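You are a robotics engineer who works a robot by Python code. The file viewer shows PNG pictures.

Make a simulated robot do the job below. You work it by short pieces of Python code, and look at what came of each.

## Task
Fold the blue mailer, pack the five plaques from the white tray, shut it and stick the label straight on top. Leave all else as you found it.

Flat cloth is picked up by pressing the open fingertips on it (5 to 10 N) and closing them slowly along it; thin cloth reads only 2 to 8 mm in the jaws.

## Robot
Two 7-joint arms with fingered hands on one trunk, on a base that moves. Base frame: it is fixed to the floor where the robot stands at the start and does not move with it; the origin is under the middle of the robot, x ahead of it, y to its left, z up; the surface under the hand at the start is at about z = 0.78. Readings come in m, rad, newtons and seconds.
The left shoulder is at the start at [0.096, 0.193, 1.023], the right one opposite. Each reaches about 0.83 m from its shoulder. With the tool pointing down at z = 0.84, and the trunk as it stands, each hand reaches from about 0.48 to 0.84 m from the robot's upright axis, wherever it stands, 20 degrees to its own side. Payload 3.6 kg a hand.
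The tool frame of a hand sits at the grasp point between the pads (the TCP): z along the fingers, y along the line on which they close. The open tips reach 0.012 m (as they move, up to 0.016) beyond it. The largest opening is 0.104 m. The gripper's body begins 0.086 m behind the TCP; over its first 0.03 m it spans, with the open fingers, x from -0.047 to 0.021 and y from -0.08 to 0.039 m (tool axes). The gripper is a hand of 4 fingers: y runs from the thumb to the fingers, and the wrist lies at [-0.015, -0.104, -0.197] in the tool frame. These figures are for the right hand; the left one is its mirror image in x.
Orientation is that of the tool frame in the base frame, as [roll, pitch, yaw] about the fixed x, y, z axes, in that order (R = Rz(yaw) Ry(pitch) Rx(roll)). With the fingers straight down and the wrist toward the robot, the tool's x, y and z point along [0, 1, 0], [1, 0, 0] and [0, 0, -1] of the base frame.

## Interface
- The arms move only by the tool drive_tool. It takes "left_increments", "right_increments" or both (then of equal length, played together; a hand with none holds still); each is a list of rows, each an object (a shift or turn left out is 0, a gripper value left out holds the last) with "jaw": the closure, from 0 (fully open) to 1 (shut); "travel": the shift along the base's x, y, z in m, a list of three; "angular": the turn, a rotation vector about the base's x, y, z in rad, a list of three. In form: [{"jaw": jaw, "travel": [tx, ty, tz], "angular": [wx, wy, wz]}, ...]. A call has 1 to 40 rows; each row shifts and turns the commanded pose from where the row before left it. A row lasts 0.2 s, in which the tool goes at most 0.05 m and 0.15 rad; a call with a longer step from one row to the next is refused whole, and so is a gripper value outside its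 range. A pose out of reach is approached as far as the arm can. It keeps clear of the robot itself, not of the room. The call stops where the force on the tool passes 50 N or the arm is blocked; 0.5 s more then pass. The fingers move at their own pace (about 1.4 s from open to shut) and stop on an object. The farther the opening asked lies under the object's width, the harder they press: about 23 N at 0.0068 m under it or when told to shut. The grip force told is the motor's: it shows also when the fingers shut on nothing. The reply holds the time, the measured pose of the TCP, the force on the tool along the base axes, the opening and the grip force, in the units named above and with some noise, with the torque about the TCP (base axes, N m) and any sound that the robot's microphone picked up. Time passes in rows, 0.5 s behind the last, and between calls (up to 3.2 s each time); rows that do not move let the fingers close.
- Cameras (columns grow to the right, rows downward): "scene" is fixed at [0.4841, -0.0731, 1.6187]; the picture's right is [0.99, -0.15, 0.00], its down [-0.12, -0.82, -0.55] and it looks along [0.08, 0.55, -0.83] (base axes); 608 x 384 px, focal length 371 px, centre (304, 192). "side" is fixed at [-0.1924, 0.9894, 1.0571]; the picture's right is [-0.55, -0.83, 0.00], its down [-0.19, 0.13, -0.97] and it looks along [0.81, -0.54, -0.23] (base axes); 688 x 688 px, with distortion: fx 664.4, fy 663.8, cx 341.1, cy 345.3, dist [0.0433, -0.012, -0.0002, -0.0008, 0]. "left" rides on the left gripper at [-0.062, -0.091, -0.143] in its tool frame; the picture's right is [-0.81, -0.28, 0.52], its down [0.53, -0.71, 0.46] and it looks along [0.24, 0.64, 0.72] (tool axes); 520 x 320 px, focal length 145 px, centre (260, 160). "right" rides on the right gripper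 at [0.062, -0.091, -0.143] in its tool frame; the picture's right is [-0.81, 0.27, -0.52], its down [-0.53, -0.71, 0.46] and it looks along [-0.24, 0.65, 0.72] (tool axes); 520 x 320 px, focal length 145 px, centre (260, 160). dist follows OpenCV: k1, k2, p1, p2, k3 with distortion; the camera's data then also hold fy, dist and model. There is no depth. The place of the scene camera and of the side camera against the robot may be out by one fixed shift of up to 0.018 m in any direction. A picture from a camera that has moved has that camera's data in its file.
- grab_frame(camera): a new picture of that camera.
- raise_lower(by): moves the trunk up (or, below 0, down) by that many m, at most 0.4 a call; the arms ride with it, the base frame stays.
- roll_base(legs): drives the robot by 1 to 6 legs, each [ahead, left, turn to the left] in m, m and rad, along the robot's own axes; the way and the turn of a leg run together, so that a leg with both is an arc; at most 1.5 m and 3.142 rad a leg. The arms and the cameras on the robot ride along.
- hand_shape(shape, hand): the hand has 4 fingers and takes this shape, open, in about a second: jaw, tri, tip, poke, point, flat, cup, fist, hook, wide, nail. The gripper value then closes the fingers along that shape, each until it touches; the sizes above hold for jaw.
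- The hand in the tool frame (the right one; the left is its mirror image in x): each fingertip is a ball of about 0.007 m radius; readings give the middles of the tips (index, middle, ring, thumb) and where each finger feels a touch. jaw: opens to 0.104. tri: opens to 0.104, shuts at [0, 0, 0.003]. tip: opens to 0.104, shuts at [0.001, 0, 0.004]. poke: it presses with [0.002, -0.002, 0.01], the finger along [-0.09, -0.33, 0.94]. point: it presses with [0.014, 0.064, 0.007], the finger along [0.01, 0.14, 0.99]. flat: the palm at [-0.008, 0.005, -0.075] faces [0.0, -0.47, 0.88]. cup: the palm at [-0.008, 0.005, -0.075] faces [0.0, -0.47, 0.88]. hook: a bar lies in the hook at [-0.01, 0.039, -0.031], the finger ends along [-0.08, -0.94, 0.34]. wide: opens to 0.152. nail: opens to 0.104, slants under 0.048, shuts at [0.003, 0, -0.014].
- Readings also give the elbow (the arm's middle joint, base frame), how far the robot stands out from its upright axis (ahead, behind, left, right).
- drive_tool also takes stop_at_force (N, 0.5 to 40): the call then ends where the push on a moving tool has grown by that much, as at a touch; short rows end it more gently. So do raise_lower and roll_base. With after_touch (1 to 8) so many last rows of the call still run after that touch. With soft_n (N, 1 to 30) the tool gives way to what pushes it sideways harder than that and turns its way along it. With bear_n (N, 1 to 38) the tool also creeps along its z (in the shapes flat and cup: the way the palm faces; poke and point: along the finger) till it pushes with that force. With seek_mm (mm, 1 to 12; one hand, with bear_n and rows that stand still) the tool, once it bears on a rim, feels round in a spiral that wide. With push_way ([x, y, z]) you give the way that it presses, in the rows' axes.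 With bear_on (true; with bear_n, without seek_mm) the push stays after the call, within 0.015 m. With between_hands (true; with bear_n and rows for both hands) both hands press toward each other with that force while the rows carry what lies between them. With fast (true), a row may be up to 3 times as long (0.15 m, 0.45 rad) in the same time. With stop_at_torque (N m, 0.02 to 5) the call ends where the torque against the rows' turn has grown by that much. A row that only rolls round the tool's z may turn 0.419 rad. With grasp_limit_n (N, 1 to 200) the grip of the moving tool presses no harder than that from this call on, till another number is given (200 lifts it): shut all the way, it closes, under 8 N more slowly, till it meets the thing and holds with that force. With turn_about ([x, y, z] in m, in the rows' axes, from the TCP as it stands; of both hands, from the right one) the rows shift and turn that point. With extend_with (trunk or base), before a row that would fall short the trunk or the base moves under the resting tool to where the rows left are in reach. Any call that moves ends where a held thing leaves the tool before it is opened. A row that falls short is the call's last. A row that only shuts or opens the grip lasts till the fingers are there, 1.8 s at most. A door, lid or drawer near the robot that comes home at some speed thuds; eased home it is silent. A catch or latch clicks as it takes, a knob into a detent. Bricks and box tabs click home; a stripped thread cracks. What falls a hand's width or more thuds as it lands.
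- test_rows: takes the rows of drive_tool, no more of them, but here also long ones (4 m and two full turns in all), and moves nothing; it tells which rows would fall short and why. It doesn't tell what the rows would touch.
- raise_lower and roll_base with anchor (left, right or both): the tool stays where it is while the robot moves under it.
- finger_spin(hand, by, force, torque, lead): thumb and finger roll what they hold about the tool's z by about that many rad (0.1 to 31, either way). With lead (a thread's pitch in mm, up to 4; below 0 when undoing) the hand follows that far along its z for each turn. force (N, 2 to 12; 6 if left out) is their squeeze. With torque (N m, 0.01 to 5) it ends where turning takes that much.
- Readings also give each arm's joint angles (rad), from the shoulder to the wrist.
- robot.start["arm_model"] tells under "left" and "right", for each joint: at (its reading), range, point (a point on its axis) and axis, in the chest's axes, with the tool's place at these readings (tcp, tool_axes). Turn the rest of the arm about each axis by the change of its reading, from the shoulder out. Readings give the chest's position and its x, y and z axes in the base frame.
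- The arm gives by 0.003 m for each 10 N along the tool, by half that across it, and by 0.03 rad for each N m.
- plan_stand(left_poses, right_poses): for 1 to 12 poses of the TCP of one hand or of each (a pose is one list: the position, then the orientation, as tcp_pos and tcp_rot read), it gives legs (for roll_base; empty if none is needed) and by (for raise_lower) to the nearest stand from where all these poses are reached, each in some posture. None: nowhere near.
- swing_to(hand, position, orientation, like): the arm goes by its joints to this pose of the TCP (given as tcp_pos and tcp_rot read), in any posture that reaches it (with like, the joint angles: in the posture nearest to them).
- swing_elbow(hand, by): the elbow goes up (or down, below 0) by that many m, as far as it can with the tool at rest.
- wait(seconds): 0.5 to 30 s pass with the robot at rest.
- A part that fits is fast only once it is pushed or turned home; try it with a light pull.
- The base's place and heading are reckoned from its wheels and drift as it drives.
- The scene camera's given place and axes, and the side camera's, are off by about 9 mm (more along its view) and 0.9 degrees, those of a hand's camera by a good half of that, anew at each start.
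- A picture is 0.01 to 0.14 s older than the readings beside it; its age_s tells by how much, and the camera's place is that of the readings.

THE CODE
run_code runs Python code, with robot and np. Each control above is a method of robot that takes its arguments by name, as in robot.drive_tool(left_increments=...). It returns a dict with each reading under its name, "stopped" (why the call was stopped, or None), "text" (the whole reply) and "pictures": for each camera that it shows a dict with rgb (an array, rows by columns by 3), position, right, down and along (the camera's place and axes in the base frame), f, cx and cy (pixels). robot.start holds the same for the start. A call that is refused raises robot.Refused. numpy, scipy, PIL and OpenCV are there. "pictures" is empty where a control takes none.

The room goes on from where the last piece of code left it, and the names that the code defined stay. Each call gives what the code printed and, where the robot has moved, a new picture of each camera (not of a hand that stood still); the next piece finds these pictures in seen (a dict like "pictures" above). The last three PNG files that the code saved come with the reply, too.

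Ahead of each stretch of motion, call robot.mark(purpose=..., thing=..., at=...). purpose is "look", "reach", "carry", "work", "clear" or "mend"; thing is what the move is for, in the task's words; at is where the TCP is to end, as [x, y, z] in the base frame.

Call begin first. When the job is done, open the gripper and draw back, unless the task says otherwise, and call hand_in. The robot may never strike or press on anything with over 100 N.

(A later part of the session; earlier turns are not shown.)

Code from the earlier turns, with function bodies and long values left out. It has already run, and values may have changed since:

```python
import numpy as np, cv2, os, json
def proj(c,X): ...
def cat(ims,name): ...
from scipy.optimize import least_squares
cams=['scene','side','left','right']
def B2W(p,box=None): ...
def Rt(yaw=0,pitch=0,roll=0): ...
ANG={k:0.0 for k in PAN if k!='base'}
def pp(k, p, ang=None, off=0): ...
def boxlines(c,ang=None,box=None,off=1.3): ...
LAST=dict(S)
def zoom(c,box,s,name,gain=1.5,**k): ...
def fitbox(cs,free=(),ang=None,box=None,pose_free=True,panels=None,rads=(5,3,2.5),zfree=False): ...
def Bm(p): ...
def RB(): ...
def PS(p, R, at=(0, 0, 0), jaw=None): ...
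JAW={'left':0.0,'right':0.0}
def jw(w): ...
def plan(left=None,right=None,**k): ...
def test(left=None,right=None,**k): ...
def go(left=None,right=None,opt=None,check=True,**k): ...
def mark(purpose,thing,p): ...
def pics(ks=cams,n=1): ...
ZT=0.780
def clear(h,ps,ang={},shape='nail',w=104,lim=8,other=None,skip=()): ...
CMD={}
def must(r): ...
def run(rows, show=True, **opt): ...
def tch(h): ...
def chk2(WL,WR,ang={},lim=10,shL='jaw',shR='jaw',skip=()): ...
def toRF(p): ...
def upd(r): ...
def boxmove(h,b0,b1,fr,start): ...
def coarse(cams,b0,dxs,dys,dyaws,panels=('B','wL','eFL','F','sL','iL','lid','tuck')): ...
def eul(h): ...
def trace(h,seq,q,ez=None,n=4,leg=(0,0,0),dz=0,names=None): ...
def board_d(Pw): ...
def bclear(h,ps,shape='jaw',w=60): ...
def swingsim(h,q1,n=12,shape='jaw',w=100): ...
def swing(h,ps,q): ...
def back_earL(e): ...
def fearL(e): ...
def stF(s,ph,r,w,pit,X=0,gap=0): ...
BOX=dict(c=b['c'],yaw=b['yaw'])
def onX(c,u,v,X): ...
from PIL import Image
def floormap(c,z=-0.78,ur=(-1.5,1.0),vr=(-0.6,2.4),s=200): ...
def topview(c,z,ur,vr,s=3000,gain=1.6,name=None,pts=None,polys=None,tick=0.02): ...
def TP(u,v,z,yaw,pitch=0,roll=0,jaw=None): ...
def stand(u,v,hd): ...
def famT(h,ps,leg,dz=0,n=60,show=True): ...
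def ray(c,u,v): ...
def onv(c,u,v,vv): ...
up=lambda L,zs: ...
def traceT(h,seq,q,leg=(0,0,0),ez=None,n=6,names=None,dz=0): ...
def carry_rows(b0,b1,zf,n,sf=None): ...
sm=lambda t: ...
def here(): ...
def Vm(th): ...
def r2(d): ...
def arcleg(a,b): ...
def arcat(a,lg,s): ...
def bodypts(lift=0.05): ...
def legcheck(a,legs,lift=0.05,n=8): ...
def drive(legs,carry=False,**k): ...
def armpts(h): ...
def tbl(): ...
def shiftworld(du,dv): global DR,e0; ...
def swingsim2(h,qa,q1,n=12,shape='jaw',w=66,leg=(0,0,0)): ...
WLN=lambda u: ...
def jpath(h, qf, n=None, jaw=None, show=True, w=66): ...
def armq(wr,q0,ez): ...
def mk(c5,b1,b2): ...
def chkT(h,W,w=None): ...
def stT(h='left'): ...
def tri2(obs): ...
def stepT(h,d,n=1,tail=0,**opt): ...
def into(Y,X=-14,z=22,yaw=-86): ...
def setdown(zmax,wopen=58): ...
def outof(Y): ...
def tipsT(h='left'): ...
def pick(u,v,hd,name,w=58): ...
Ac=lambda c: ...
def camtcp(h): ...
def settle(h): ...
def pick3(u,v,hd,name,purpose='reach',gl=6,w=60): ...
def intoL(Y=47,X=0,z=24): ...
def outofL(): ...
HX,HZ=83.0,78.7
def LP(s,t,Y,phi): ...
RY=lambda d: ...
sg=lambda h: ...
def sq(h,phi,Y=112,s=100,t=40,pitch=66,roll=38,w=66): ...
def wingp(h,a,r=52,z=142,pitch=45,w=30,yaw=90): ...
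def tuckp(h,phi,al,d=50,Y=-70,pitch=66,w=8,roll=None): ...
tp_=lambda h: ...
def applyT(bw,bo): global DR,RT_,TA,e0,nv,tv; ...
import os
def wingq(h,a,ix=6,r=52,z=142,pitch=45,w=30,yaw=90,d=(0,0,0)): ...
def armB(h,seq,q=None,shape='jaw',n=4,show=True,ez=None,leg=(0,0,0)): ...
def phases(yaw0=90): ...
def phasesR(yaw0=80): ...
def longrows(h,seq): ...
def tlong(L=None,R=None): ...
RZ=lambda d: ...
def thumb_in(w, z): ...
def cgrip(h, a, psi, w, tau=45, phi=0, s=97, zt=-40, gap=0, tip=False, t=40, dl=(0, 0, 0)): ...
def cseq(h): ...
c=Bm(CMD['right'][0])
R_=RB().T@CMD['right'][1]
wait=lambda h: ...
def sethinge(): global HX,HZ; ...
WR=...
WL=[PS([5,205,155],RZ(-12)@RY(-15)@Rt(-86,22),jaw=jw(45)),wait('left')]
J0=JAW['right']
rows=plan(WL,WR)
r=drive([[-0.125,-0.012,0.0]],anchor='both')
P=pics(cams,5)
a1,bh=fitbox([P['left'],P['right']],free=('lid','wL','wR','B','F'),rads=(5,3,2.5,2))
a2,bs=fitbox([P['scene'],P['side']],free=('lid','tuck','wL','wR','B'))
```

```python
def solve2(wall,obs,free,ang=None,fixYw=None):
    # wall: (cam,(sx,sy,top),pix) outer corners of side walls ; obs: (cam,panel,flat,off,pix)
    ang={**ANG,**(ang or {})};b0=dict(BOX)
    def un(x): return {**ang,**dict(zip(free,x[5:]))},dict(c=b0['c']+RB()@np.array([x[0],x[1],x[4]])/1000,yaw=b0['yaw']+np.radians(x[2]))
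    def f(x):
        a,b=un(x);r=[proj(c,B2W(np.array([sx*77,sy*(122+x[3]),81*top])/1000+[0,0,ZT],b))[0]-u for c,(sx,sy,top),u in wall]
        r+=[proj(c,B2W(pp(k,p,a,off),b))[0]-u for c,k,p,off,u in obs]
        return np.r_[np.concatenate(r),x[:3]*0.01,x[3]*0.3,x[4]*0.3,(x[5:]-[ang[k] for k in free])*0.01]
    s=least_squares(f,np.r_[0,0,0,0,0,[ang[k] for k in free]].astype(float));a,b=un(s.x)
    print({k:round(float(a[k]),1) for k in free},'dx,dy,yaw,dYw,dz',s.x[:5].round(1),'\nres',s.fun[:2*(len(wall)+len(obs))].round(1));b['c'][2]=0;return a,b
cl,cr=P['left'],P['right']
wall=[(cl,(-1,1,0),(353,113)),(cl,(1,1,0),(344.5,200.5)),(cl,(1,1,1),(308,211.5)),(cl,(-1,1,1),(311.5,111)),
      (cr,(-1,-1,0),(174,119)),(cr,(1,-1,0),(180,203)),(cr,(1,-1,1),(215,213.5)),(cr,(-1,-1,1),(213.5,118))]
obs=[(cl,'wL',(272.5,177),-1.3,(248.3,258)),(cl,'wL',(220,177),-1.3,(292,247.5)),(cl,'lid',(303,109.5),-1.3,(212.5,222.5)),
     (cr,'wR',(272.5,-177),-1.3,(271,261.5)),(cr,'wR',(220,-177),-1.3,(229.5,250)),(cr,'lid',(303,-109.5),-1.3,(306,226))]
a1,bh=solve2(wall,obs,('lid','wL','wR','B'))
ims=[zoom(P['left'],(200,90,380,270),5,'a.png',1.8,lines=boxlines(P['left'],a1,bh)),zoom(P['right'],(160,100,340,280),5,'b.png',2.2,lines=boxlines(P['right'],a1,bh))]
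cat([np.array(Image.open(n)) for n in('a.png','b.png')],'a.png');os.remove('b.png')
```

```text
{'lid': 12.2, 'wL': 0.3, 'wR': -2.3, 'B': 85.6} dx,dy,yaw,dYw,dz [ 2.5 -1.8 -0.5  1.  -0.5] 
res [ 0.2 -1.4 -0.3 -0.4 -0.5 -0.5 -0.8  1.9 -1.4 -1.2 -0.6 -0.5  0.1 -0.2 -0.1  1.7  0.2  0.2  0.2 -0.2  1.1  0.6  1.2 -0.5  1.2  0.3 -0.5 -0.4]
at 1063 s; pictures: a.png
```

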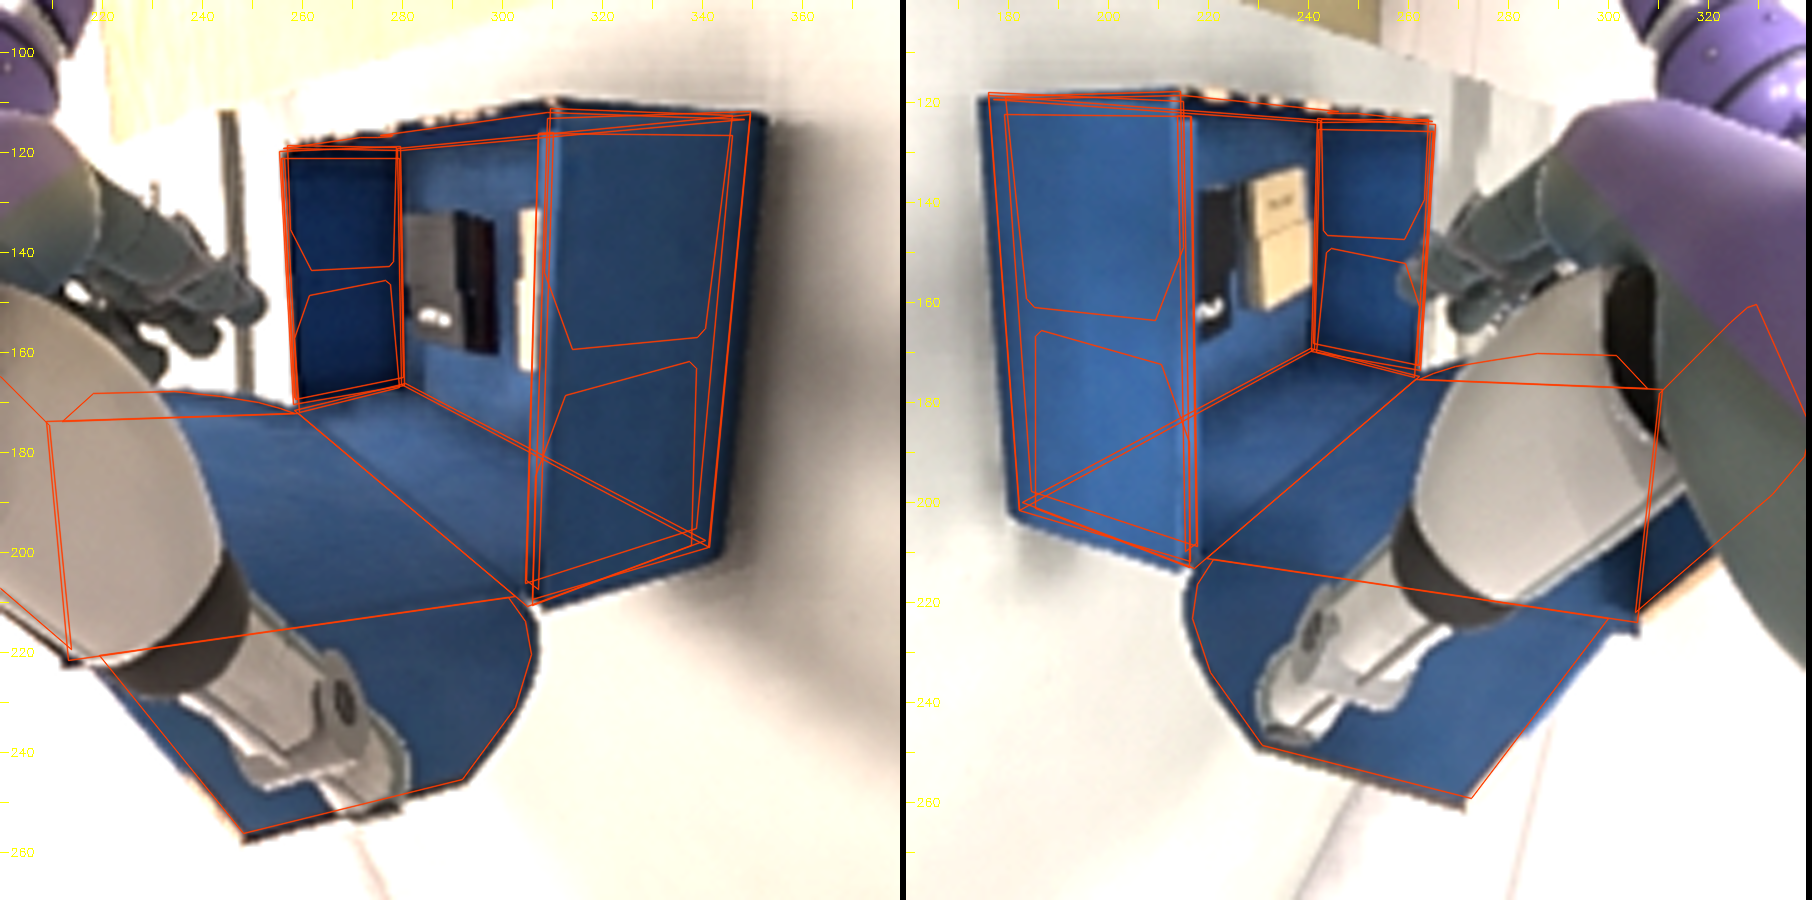

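```python
from scipy.optimize import brentq
BOX.update(bh);ANG.update(B=85.6,lid=12.2,wL=0.3,wR=-2.3,tuck=48);sethinge();PHI0=ANG['B']-90+ANG['lid']
def lidco(p,phi):   # box point -> (s,t,Y)
    f=np.radians(phi);d=np.array([p[0]-HX,p[2]-HZ]);return np.array([d@[-np.sin(f),np.cos(f)],d@[-np.cos(f),-np.sin(f)],p[1]])
def tp(h,ps,v): return Bm(ps[0]+ps[1]@(np.array(v,float)*[-sg(h),1,1])/1000)    # right-hand tool coords
def ringt(h,ps,w): return lidco(tp(h,ps,(-28,w/2+7.5,0)),PHI0)
SE,ZTH=104,-38
for a in(0,5,10,15,20,25):
    for w in(68,):
        psi=brentq(lambda p:ringt('left',cgrip('left',a,p,w,phi=PHI0,s=SE,zt=ZTH),w)[1]-10,-20,70);ps=cgrip('left',a,psi,w,phi=PHI0,s=SE,zt=ZTH)
        print(a,w,'psi %.1f'%psi,'ring',ringt('left',ps,w).round(),'idx',lidco(tp('left',ps,(6,w/2+7,3)),PHI0).round(),'thumb',lidco(tp('left',ps,(0,-w/2-7,2)),PHI0).round(),clear('left',ps,{'wL':a},shape='jaw',w=w,lim=14))
print(LAST['left_fingertips'],LAST['right_fingertips'],LAST['left_gripper_width'],JAW)
```

```text
hinge 82.06080322201869 80.06716742592668
0 68 psi 38.7 ring [97. 10. 90.] idx [ 71.  27. 104.] thumb [ 76. -27. 166.] ['f-lid 1', 'th-wL -2', 'f-wL 13']
5 68 psi 34.8 ring [97. 10. 89.] idx [ 71.  28. 102.] thumb [ 76. -22. 167.] ['f-lid 1', 'th-wL -2', 'f-wL 14']
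10 68 psi 31.0 ring [97. 10. 88.] idx [ 71.  29. 100.] thumb [ 76. -17. 168.] ['f-lid 1', 'th-wL -2']
15 68 psi 27.3 ring [97. 10. 87.] idx [71. 29. 98.] thumb [ 76. -11. 169.] ['f-lid 1', 'th-wL -2']
20 68 psi 23.6 ring [97. 10. 86.] idx [71. 30. 95.] thumb [ 76.  -6. 169.] ['f-lid 2', 'th-wL -2']
25 68 psi 20.0 ring [97. 10. 85.] idx [71. 30. 93.] thumb [ 76.  -1. 169.] ['f-lid 2', 'th-wL -2']
[[-0.0057, 0.0589, 0.0039], [0.0115, 0.0592, 0.0041], [0.0278, 0.059, 0.0], [0.0012, -0.0591, 0.0018]] [[0.006, 0.0551, 0.0041], [-0.0116, 0.0553, 0.0044], [-0.028, 0.056, 0.0001], [0.0005, -0.0558, 0.0022]] 0.0986 {'left': 0.0, 'right': 0.07692307692307687}
at 1063 s; pictures: none, as the robot has not moved
```

```python
PSI=lambda a:float(np.interp(a,[-5,0,5,10,15,20,25,35,45,100],[42.5,38.7,34.8,31,27.3,23.6,20,16,14,14]))
def cg(h,a,w=68,gap=0,dl=(0,0,0),w2=None,phi=None):
    ps=cgrip(h,a,PSI(a),w,phi=PHI0 if phi is None else phi,s=SE,zt=ZTH,gap=gap,dl=dl)
    if w2 is not None:ps=(ps[0]-ps[1][:,1]*(w2-w)/2000,ps[1],jw(w2))
    return ps
def WIN(h):return [cg(h,0,gap=16,dl=(-45,0,6),w2=98),cg(h,0,gap=10,dl=(-16,0,1),w2=98),cg(h,0,gap=5,dl=(-5,0,0),w2=90),cg(h,0,gap=4,dl=(-3,0,0),w2=72)]
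chk2(WIN('left'),WIN('right'),lim=12);print(test(WIN('left'),WIN('right')))
for h in('left','right'):print(h,Bm(CMD[h][0]).round(),[Bm(p[0]).round() for p in WIN(h)])
```

```text
3 L [ 72. 151. 158.] ['f-lid 9'] R [  72. -151.  158.] ['f-lid 9']
4 L [ 73. 143. 157.] ['f-lid 5', 'th-wL 10'] R [  74. -143.  157.] ['f-lid 3', 'th-wR 8', 'f-wR 11']
5 L [ 70. 140. 157.] ['f-lid 4', 'th-wL 2', 'f-wL 12'] R [  70. -140.  157.] ['f-lid 4', 'th-wR 0', 'f-wR 12']
5 rows: ['every row is in reach']
True
left [  3. 148. 176.] [array([ 36., 162., 164.]), array([ 65., 156., 159.]), array([ 74., 148., 157.]), array([ 70., 140., 157.])]
right [   2. -151.  166.] [array([  36., -162.,  164.]), array([  65., -156.,  159.]), array([  74., -148.,  157.]), array([  70., -140.,  157.])]
at 1063 s; pictures: scene, side
```

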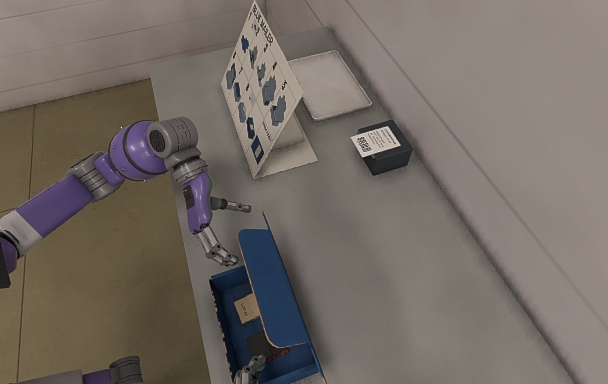

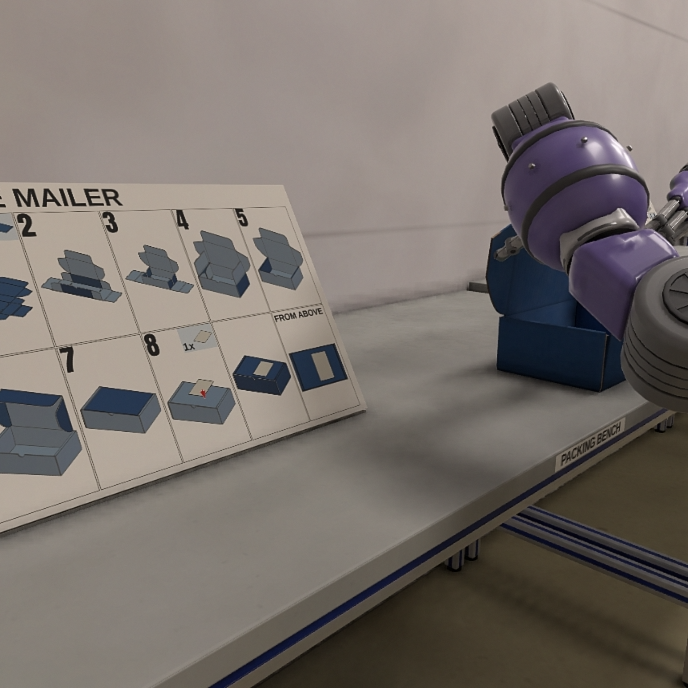

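```python
def WIN(h):return [cg(h,0,gap=16,dl=(-45,0,6),w2=98),cg(h,0,gap=10,dl=(-16,0,1),w2=98),cg(h,0,gap=6,dl=(-6,0,0),w2=90),cg(h,0,gap=6,dl=(-3,0,0),w2=74)]
mark('reach','both wings of the mailer lid',WIN('right')[-1])
r=must(go(WIN('left'),WIN('right'),v=0.016,opt=dict(grasp_limit_n=200)))
for h in('left','right'):tch(h);print(Bm(camtcp(h)[0]).round(1),Bm(CMD[h][0]).round(1))
def look2(a=None,b=None,n=3,bl=(170,90,370,300),br=(150,90,350,300),bs=(180,180,380,384),bd=(470,150,688,410),lines=True):
    global P
    P=pics(cams,n);show2(a,b,bl,br,bs,bd,lines)
def show2(a=None,b=None,bl=(170,90,370,300),br=(150,90,350,300),bs=(180,180,380,384),bd=(470,150,688,410),lines=True):
    L=lambda k:dict(lines=boxlines(P[k],a,b)) if lines else {}
    zoom(P['left'],bl,900/max(bl[2]-bl[0],bl[3]-bl[1]),'a.png',1.8,**L('left'));zoom(P['right'],br,900/max(br[2]-br[0],br[3]-br[1]),'b.png',2.3,**L('right'))
    cat([np.array(Image.open(n)) for n in('a.png','b.png')],'a.png')
    zoom(P['scene'],bs,850/max(bs[2]-bs[0],bs[3]-bs[1]),'c.png',1.5,**L('scene'));zoom(P['side'],bd,850/max(bd[2]-bd[0],bd[3]-bd[1]),'b.png',1.6,**L('side'))
    cat([np.array(Image.open(n)) for n in('c.png','b.png')],'b.png');os.remove('c.png')
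look2()
```

```text
8 rows: ['every row is in reach']
t 1065.2 stopped: None
   left [ 71.7 141.6 157.8] F [-0.3  0.1  0.3] w 0.0734 ff 0.1 touch [] 
   right [  69.9 -142.8  155.4] F [-0.4 -0.4 -0.1] w 0.0727 ff 0.0 touch [] 
left tips [array([ 44.6, 107.9, 147.5]), array([ 52.1,  99.9, 160.2]), array([ 55.9,  94.2, 174.7]), array([102. , 175.8, 159.7])] touch []
[ 70.9 142.4 156. ] [ 70.9 143.  156.8]
right tips [array([  42.8, -109.6,  144.4]), array([  49.8, -102. ,  158.1]), array([ 54.9, -94.6, 172.9]), array([  98.3, -175.1,  157.6])] touch []
[  70.7 -144.7  155.8] [  70.9 -143.   156.8]
at 1065 s; pictures: scene, right, left, side, a.png, b.png
```

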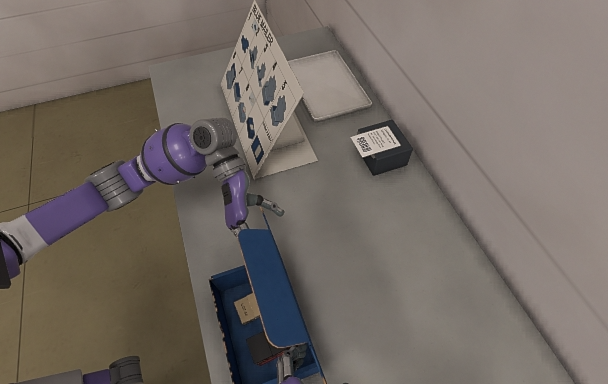

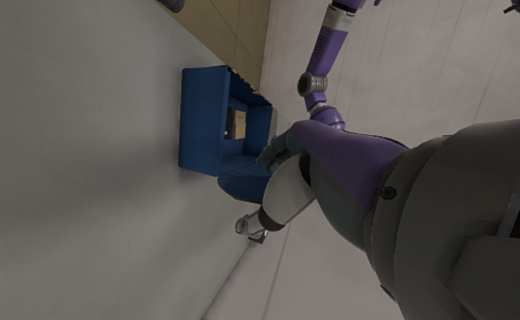

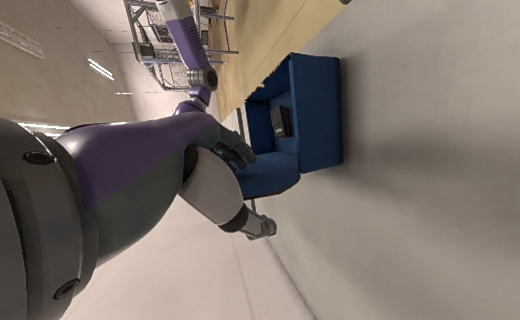

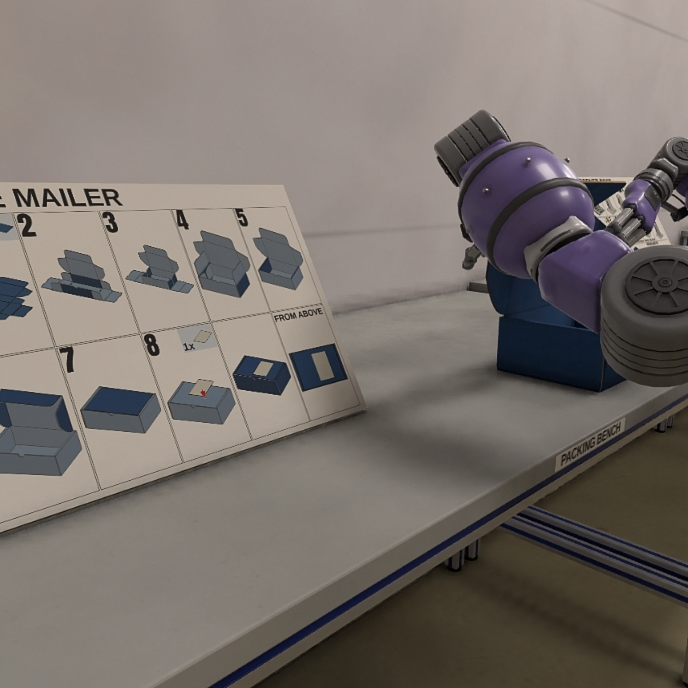

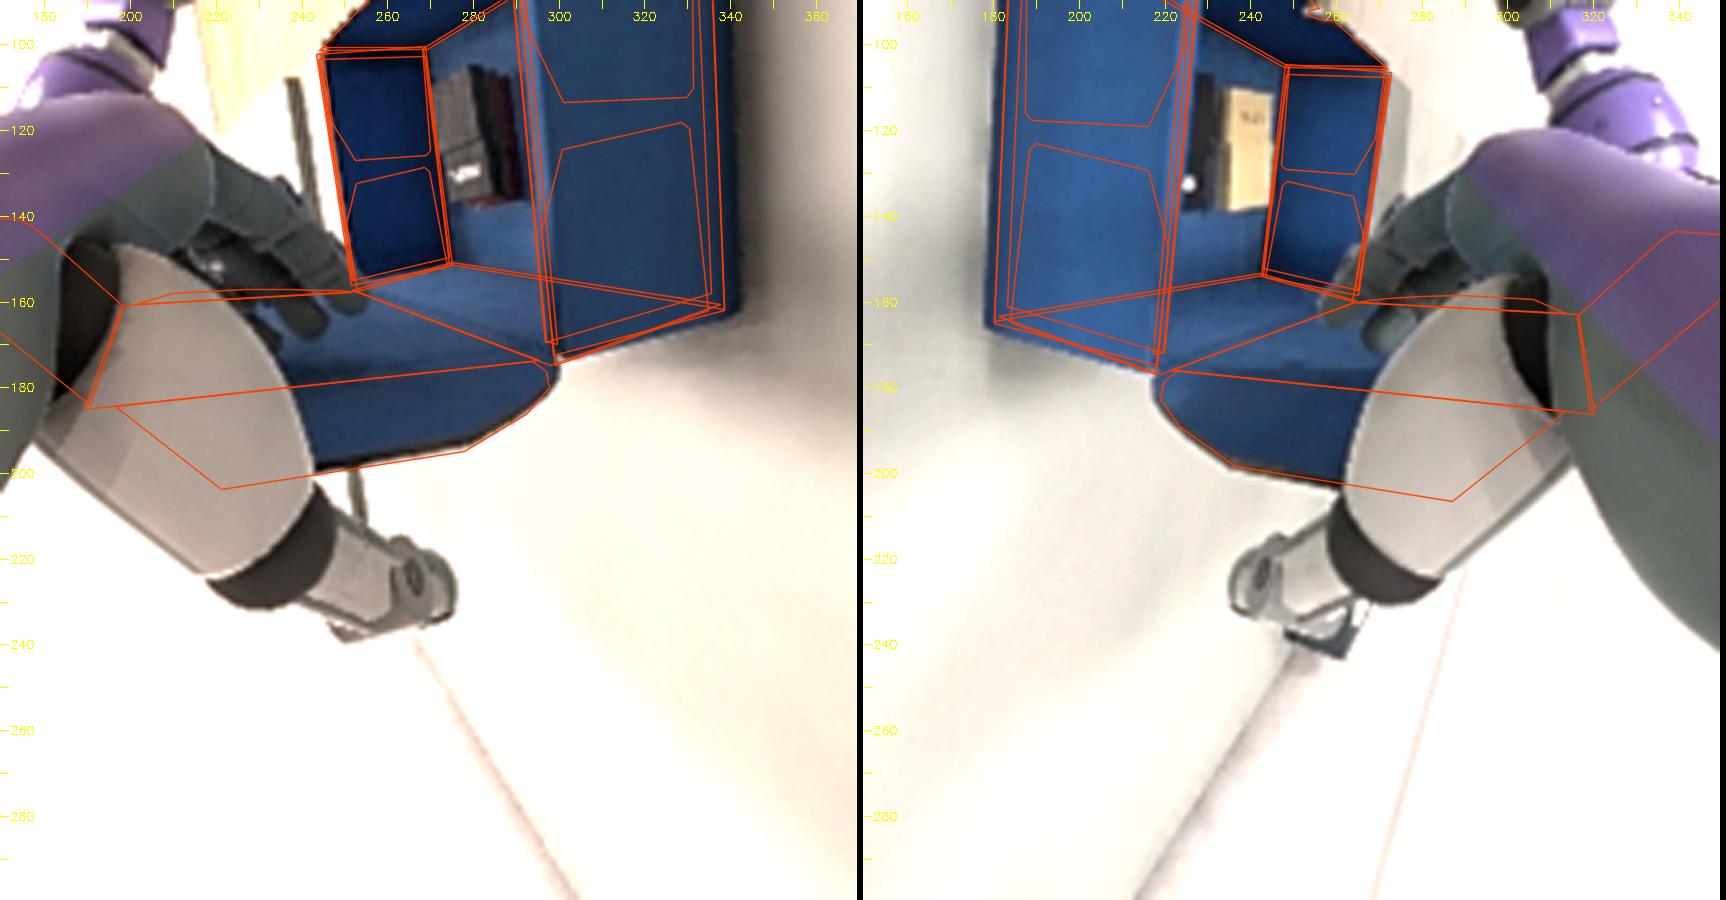

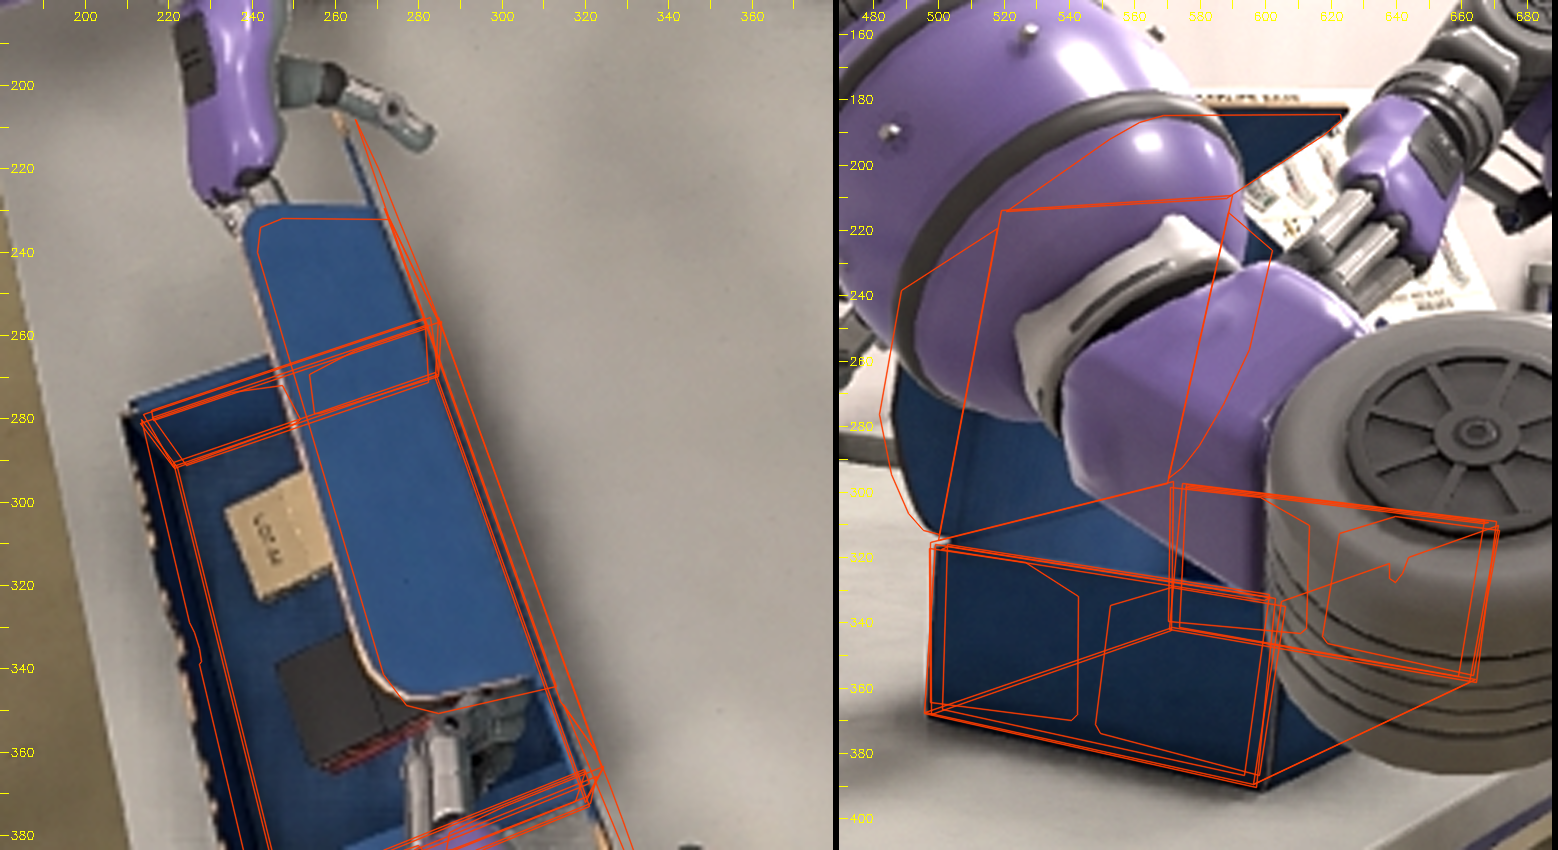

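```python
F1=lambda h:[cg(h,1,gap=1)]+[cg(h,a) for a in(5,10,15,20,25,35,45)]
mark('work','both wings of the mailer lid',F1('right')[-1])
r=go(F1('left'),F1('right'),v=0.006,w=0.05,opt=dict(stop_at_force=18))
for h in('left','right'):tch(h)
look2({**ANG,'wL':45,'wR':45})
```

```text
13 rows: ['every row is in reach']
  >> ['stopped in row 13 (right hand): the held thing left the tool; the commanded pose is now the measured one']
t 1069.3 stopped: None
   left [ 42.2 120.8 154.6] F [-0.6  3.7  0.7] w 0.0677 ff 0.1 touch [3] 
   right [  41.8 -121.9  151.5] F [-0.8 -2.8  0.3] w 0.0662 ff 0.1 touch [3] 
left tips [array([ 32.1,  80.8, 145. ]), array([ 41.1,  78.7, 159.7]), array([ 48.7,  75.9, 175.5]), array([ 55. , 161.2, 153.6])] touch [None, None, None, array([ 21.8, 164. , 177.4])]
right tips [array([ 31.6, -82.7, 142.4]), array([ 41.9, -79.8, 156.2]), array([ 48.1, -76.5, 171. ]), array([  53.3, -162. ,  151.4])] touch [None, None, None, array([  26.7, -165.3,  172.3])]
at 1069 s; pictures: scene, right, left, side, a.png, b.png
```

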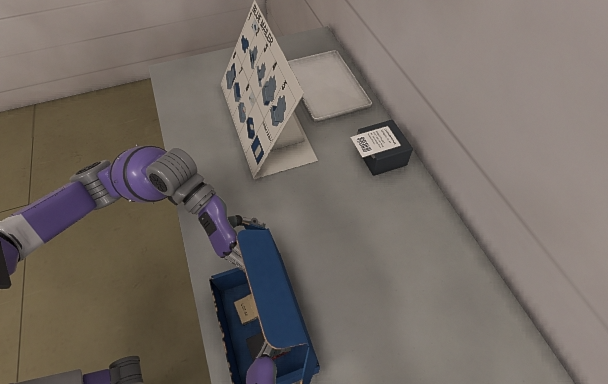

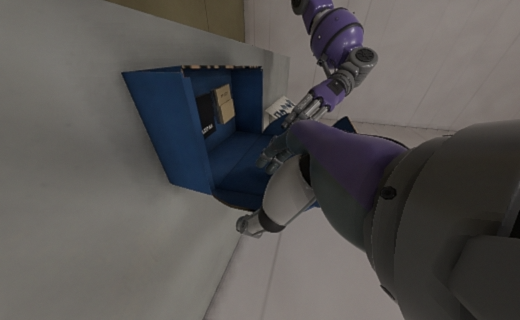

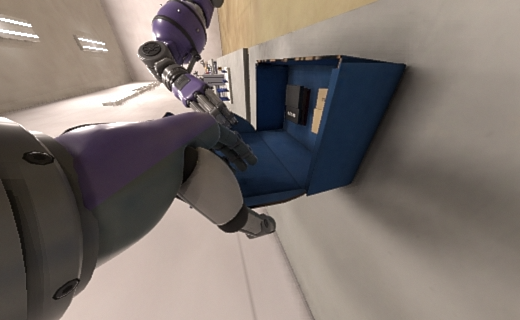

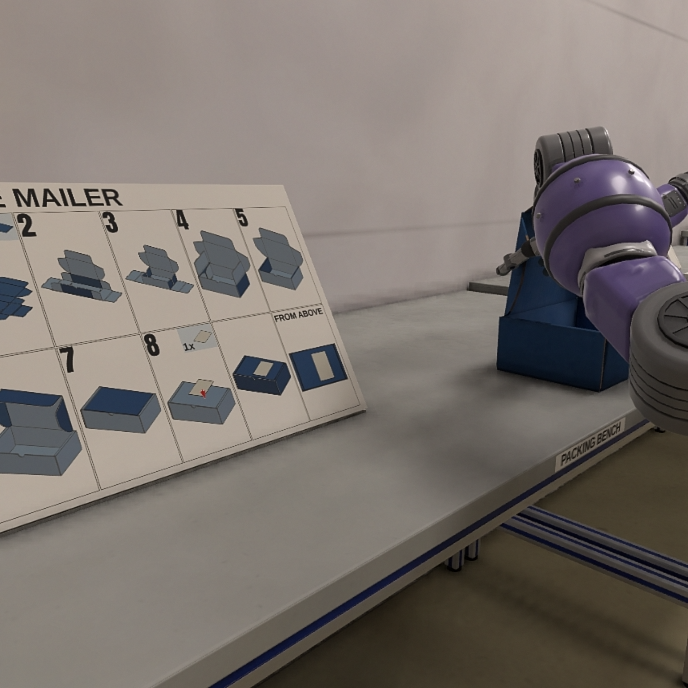

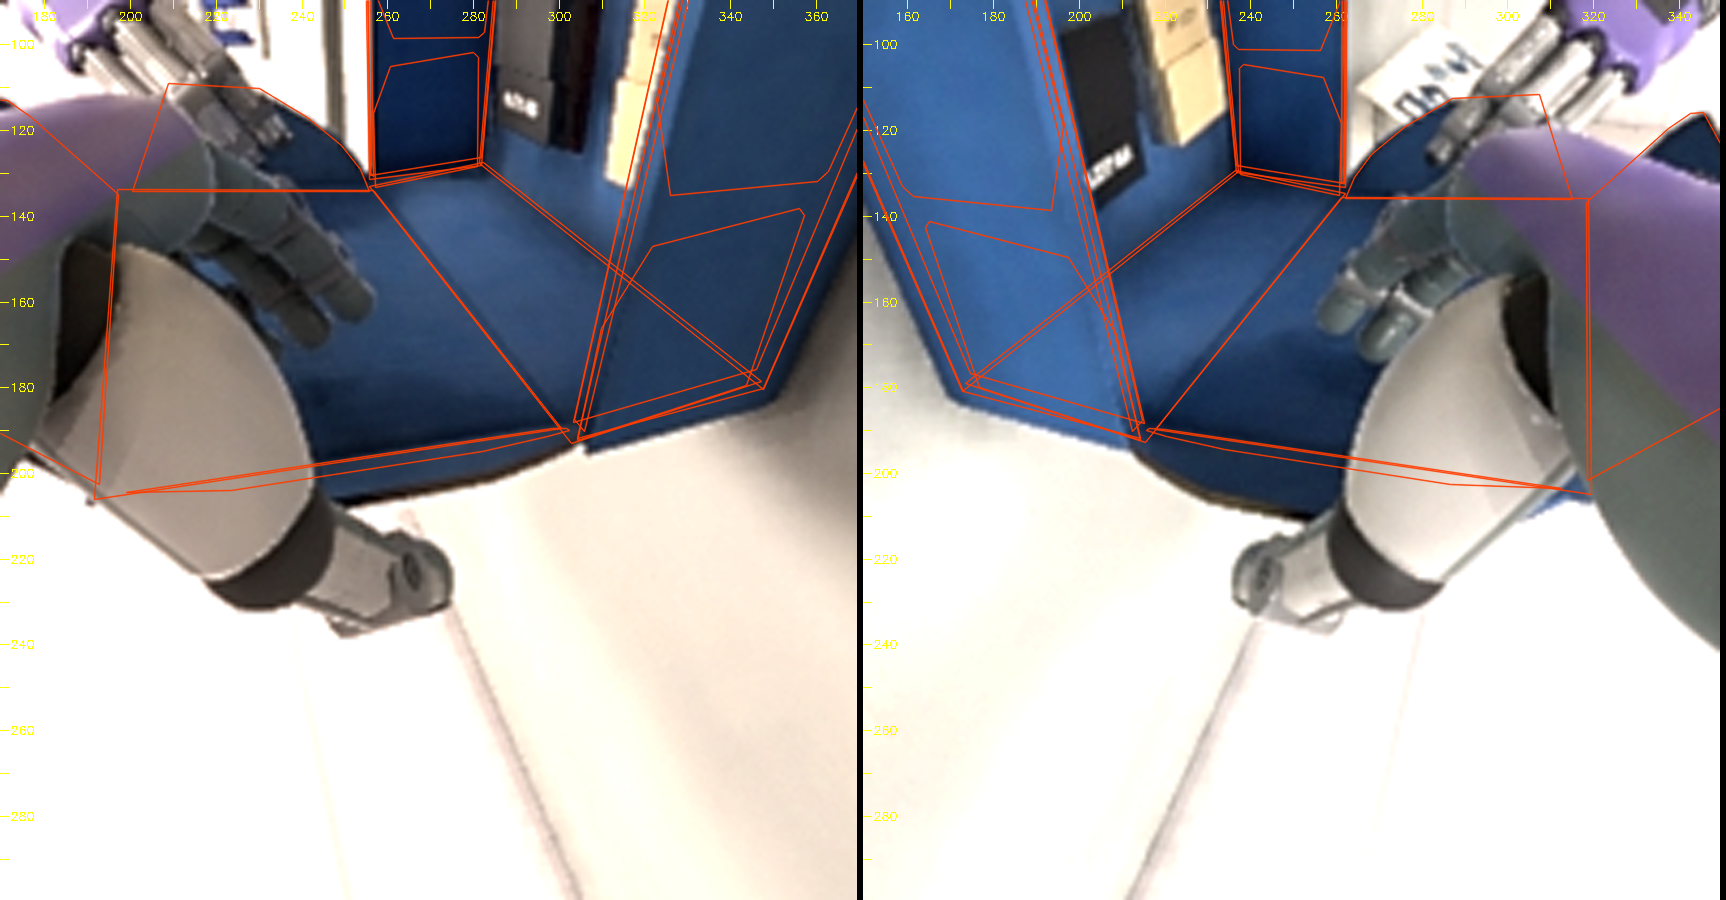

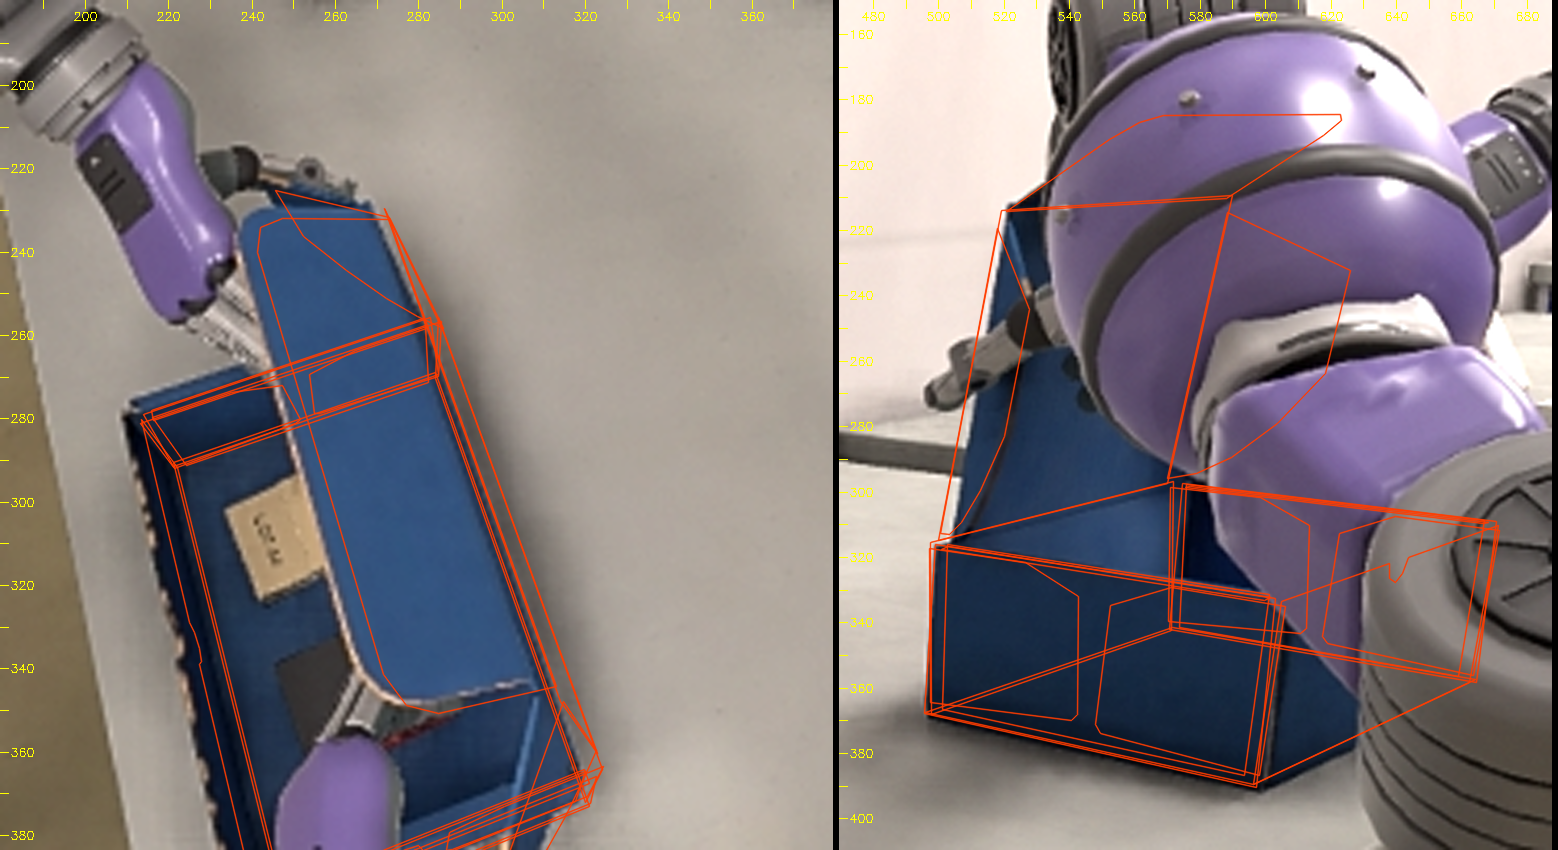

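```python
for h in('left','right'):settle(h)
PH=9.0
def ct(h,a,w,phi=None,tau=45,psi=14,s=77,t=46.5,gap=0,dl=(0,0,0)): return cgrip(h,a,psi,w,tau=tau,phi=PH if phi is None else phi,s=s,t=t,tip=True,gap=gap,dl=dl)
F2=lambda h:[ct(h,60,52),ct(h,72,36),ct(h,84,22),ct(h,95,12)]
for h in('left','right'):print(h,Bm(CMD[h][0]).round(),[Bm(p[0]).round() for p in F2(h)])
for a,ps,w in zip((60,72,84,95),F2('left'),(52,36,22,12)):print(a,clear('left',ps,{'wL':a,'lid':PH+4.4},shape='jaw',w=w,lim=12))
for phi,tau in((9,45),(20,43),(30,40),(38,36),(42,33)):
    ps=ct('left',95,3,phi=phi,tau=tau);print(phi,Bm(ps[0]).round(),clear('left',ps,{'wL':95,'lid':phi+4.4},shape='jaw',w=3,lim=14))
print(test(F2('left'),F2('right')))
```

```text
settle left [-0.2  0.  -0.9] vs cmd [-0.6  1.8  1.3]
settle right [ 0.7 -1.8  0.3] vs cmd [ 0.6 -4.7 -0.7]
left [ 42. 121. 154.] [array([ 24., 108., 151.]), array([ 21., 108., 150.]), array([ 19., 106., 150.]), array([ 18., 102., 150.])]
right [  42. -124.  152.] [array([  24., -108.,  151.]), array([  21., -108.,  150.]), array([  19., -106.,  150.]), array([  18., -102.,  150.])]
60 ['th-wL -7']
72 ['th-wL -2']
84 ['th-wL -0']
95 ['th-wL -0', 'f-wL 7']
9 [ 20. 106. 150.] ['th-wL -0', 'f-wL -2']
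20 [  7. 106. 137.] ['th-wL -0', 'f-wL -2']
30 [ -1. 106. 123.] ['th-wL -0', 'f-wL -2']
38 [ -6. 106. 111.] ['th-wL -0', 'f-wL -2']
42 [ -8. 106. 105.] ['th-wL -0', 'f-wL -2']
5 rows: ['every row is in reach']
True
at 1069 s; pictures: scene, side
```

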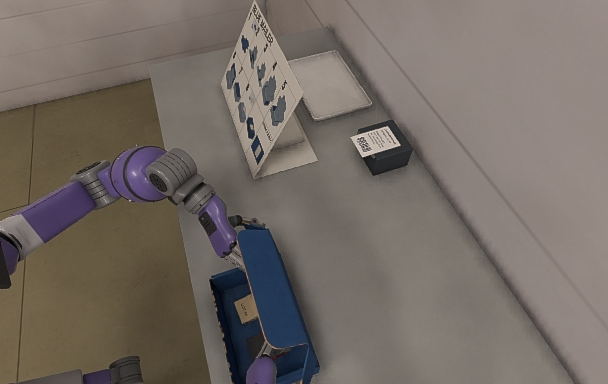

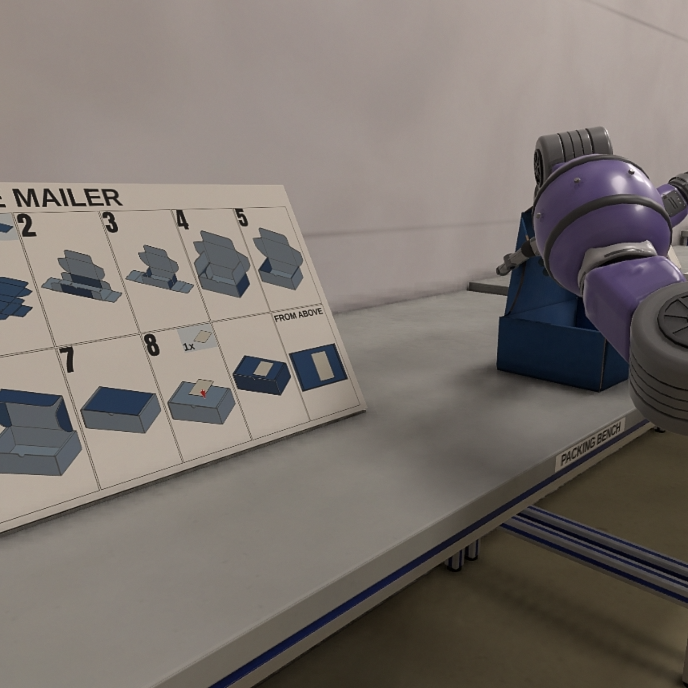

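```python
F2=lambda h:[ct(h,60,52),ct(h,72,37),ct(h,84,21),ct(h,95,4)]
mark('work','both wings of the mailer lid',F2('right')[-1])
rows=plan(F2('left'),F2('right'),v=0.006,w=0.05,n=12)
for k in rows:rows[k].append(dict(jaw=1.0))
r=run(rows,stop_at_force=12,grasp_limit_n=14)
for h in('left','right'):tch(h)
look2({**ANG,'wL':95,'wR':95,'lid':PH+4.4},bl=(150,40,400,260),br=(120,40,370,260))
```

```text
t 1073.4 stopped: None
   left [ 18.8 103.3 151.4] F [-0.4  3.3  1.4] w 0.0065 ff 13.6 touch [0, 3] 
   right [  19.5 -102.8  149.1] F [-1.7 -2.4  1. ] w 0.0101 ff 14.2 touch [0, 3] 
left tips [array([ 17. ,  96.1, 143.5]), array([ 26.1,  96.4, 158.2]), array([ 33.1,  93.5, 173.2]), array([ 20.1, 111.6, 149.9])] touch [array([ 16. , 100.6, 143.8]), None, None, array([ 20.7, 105.3, 149.2])]
right tips [array([ 16.2, -94.4, 142.6]), array([ 26.3, -91.3, 155.6]), array([ 32.9, -90.6, 170.3]), array([  18.4, -108.3,  146.1])] touch [array([ 16.3, -99.4, 142. ]), None, None, array([  20.8, -102.7,  146.7])]
at 1073 s; pictures: scene, right, left, side, a.png, b.png
```

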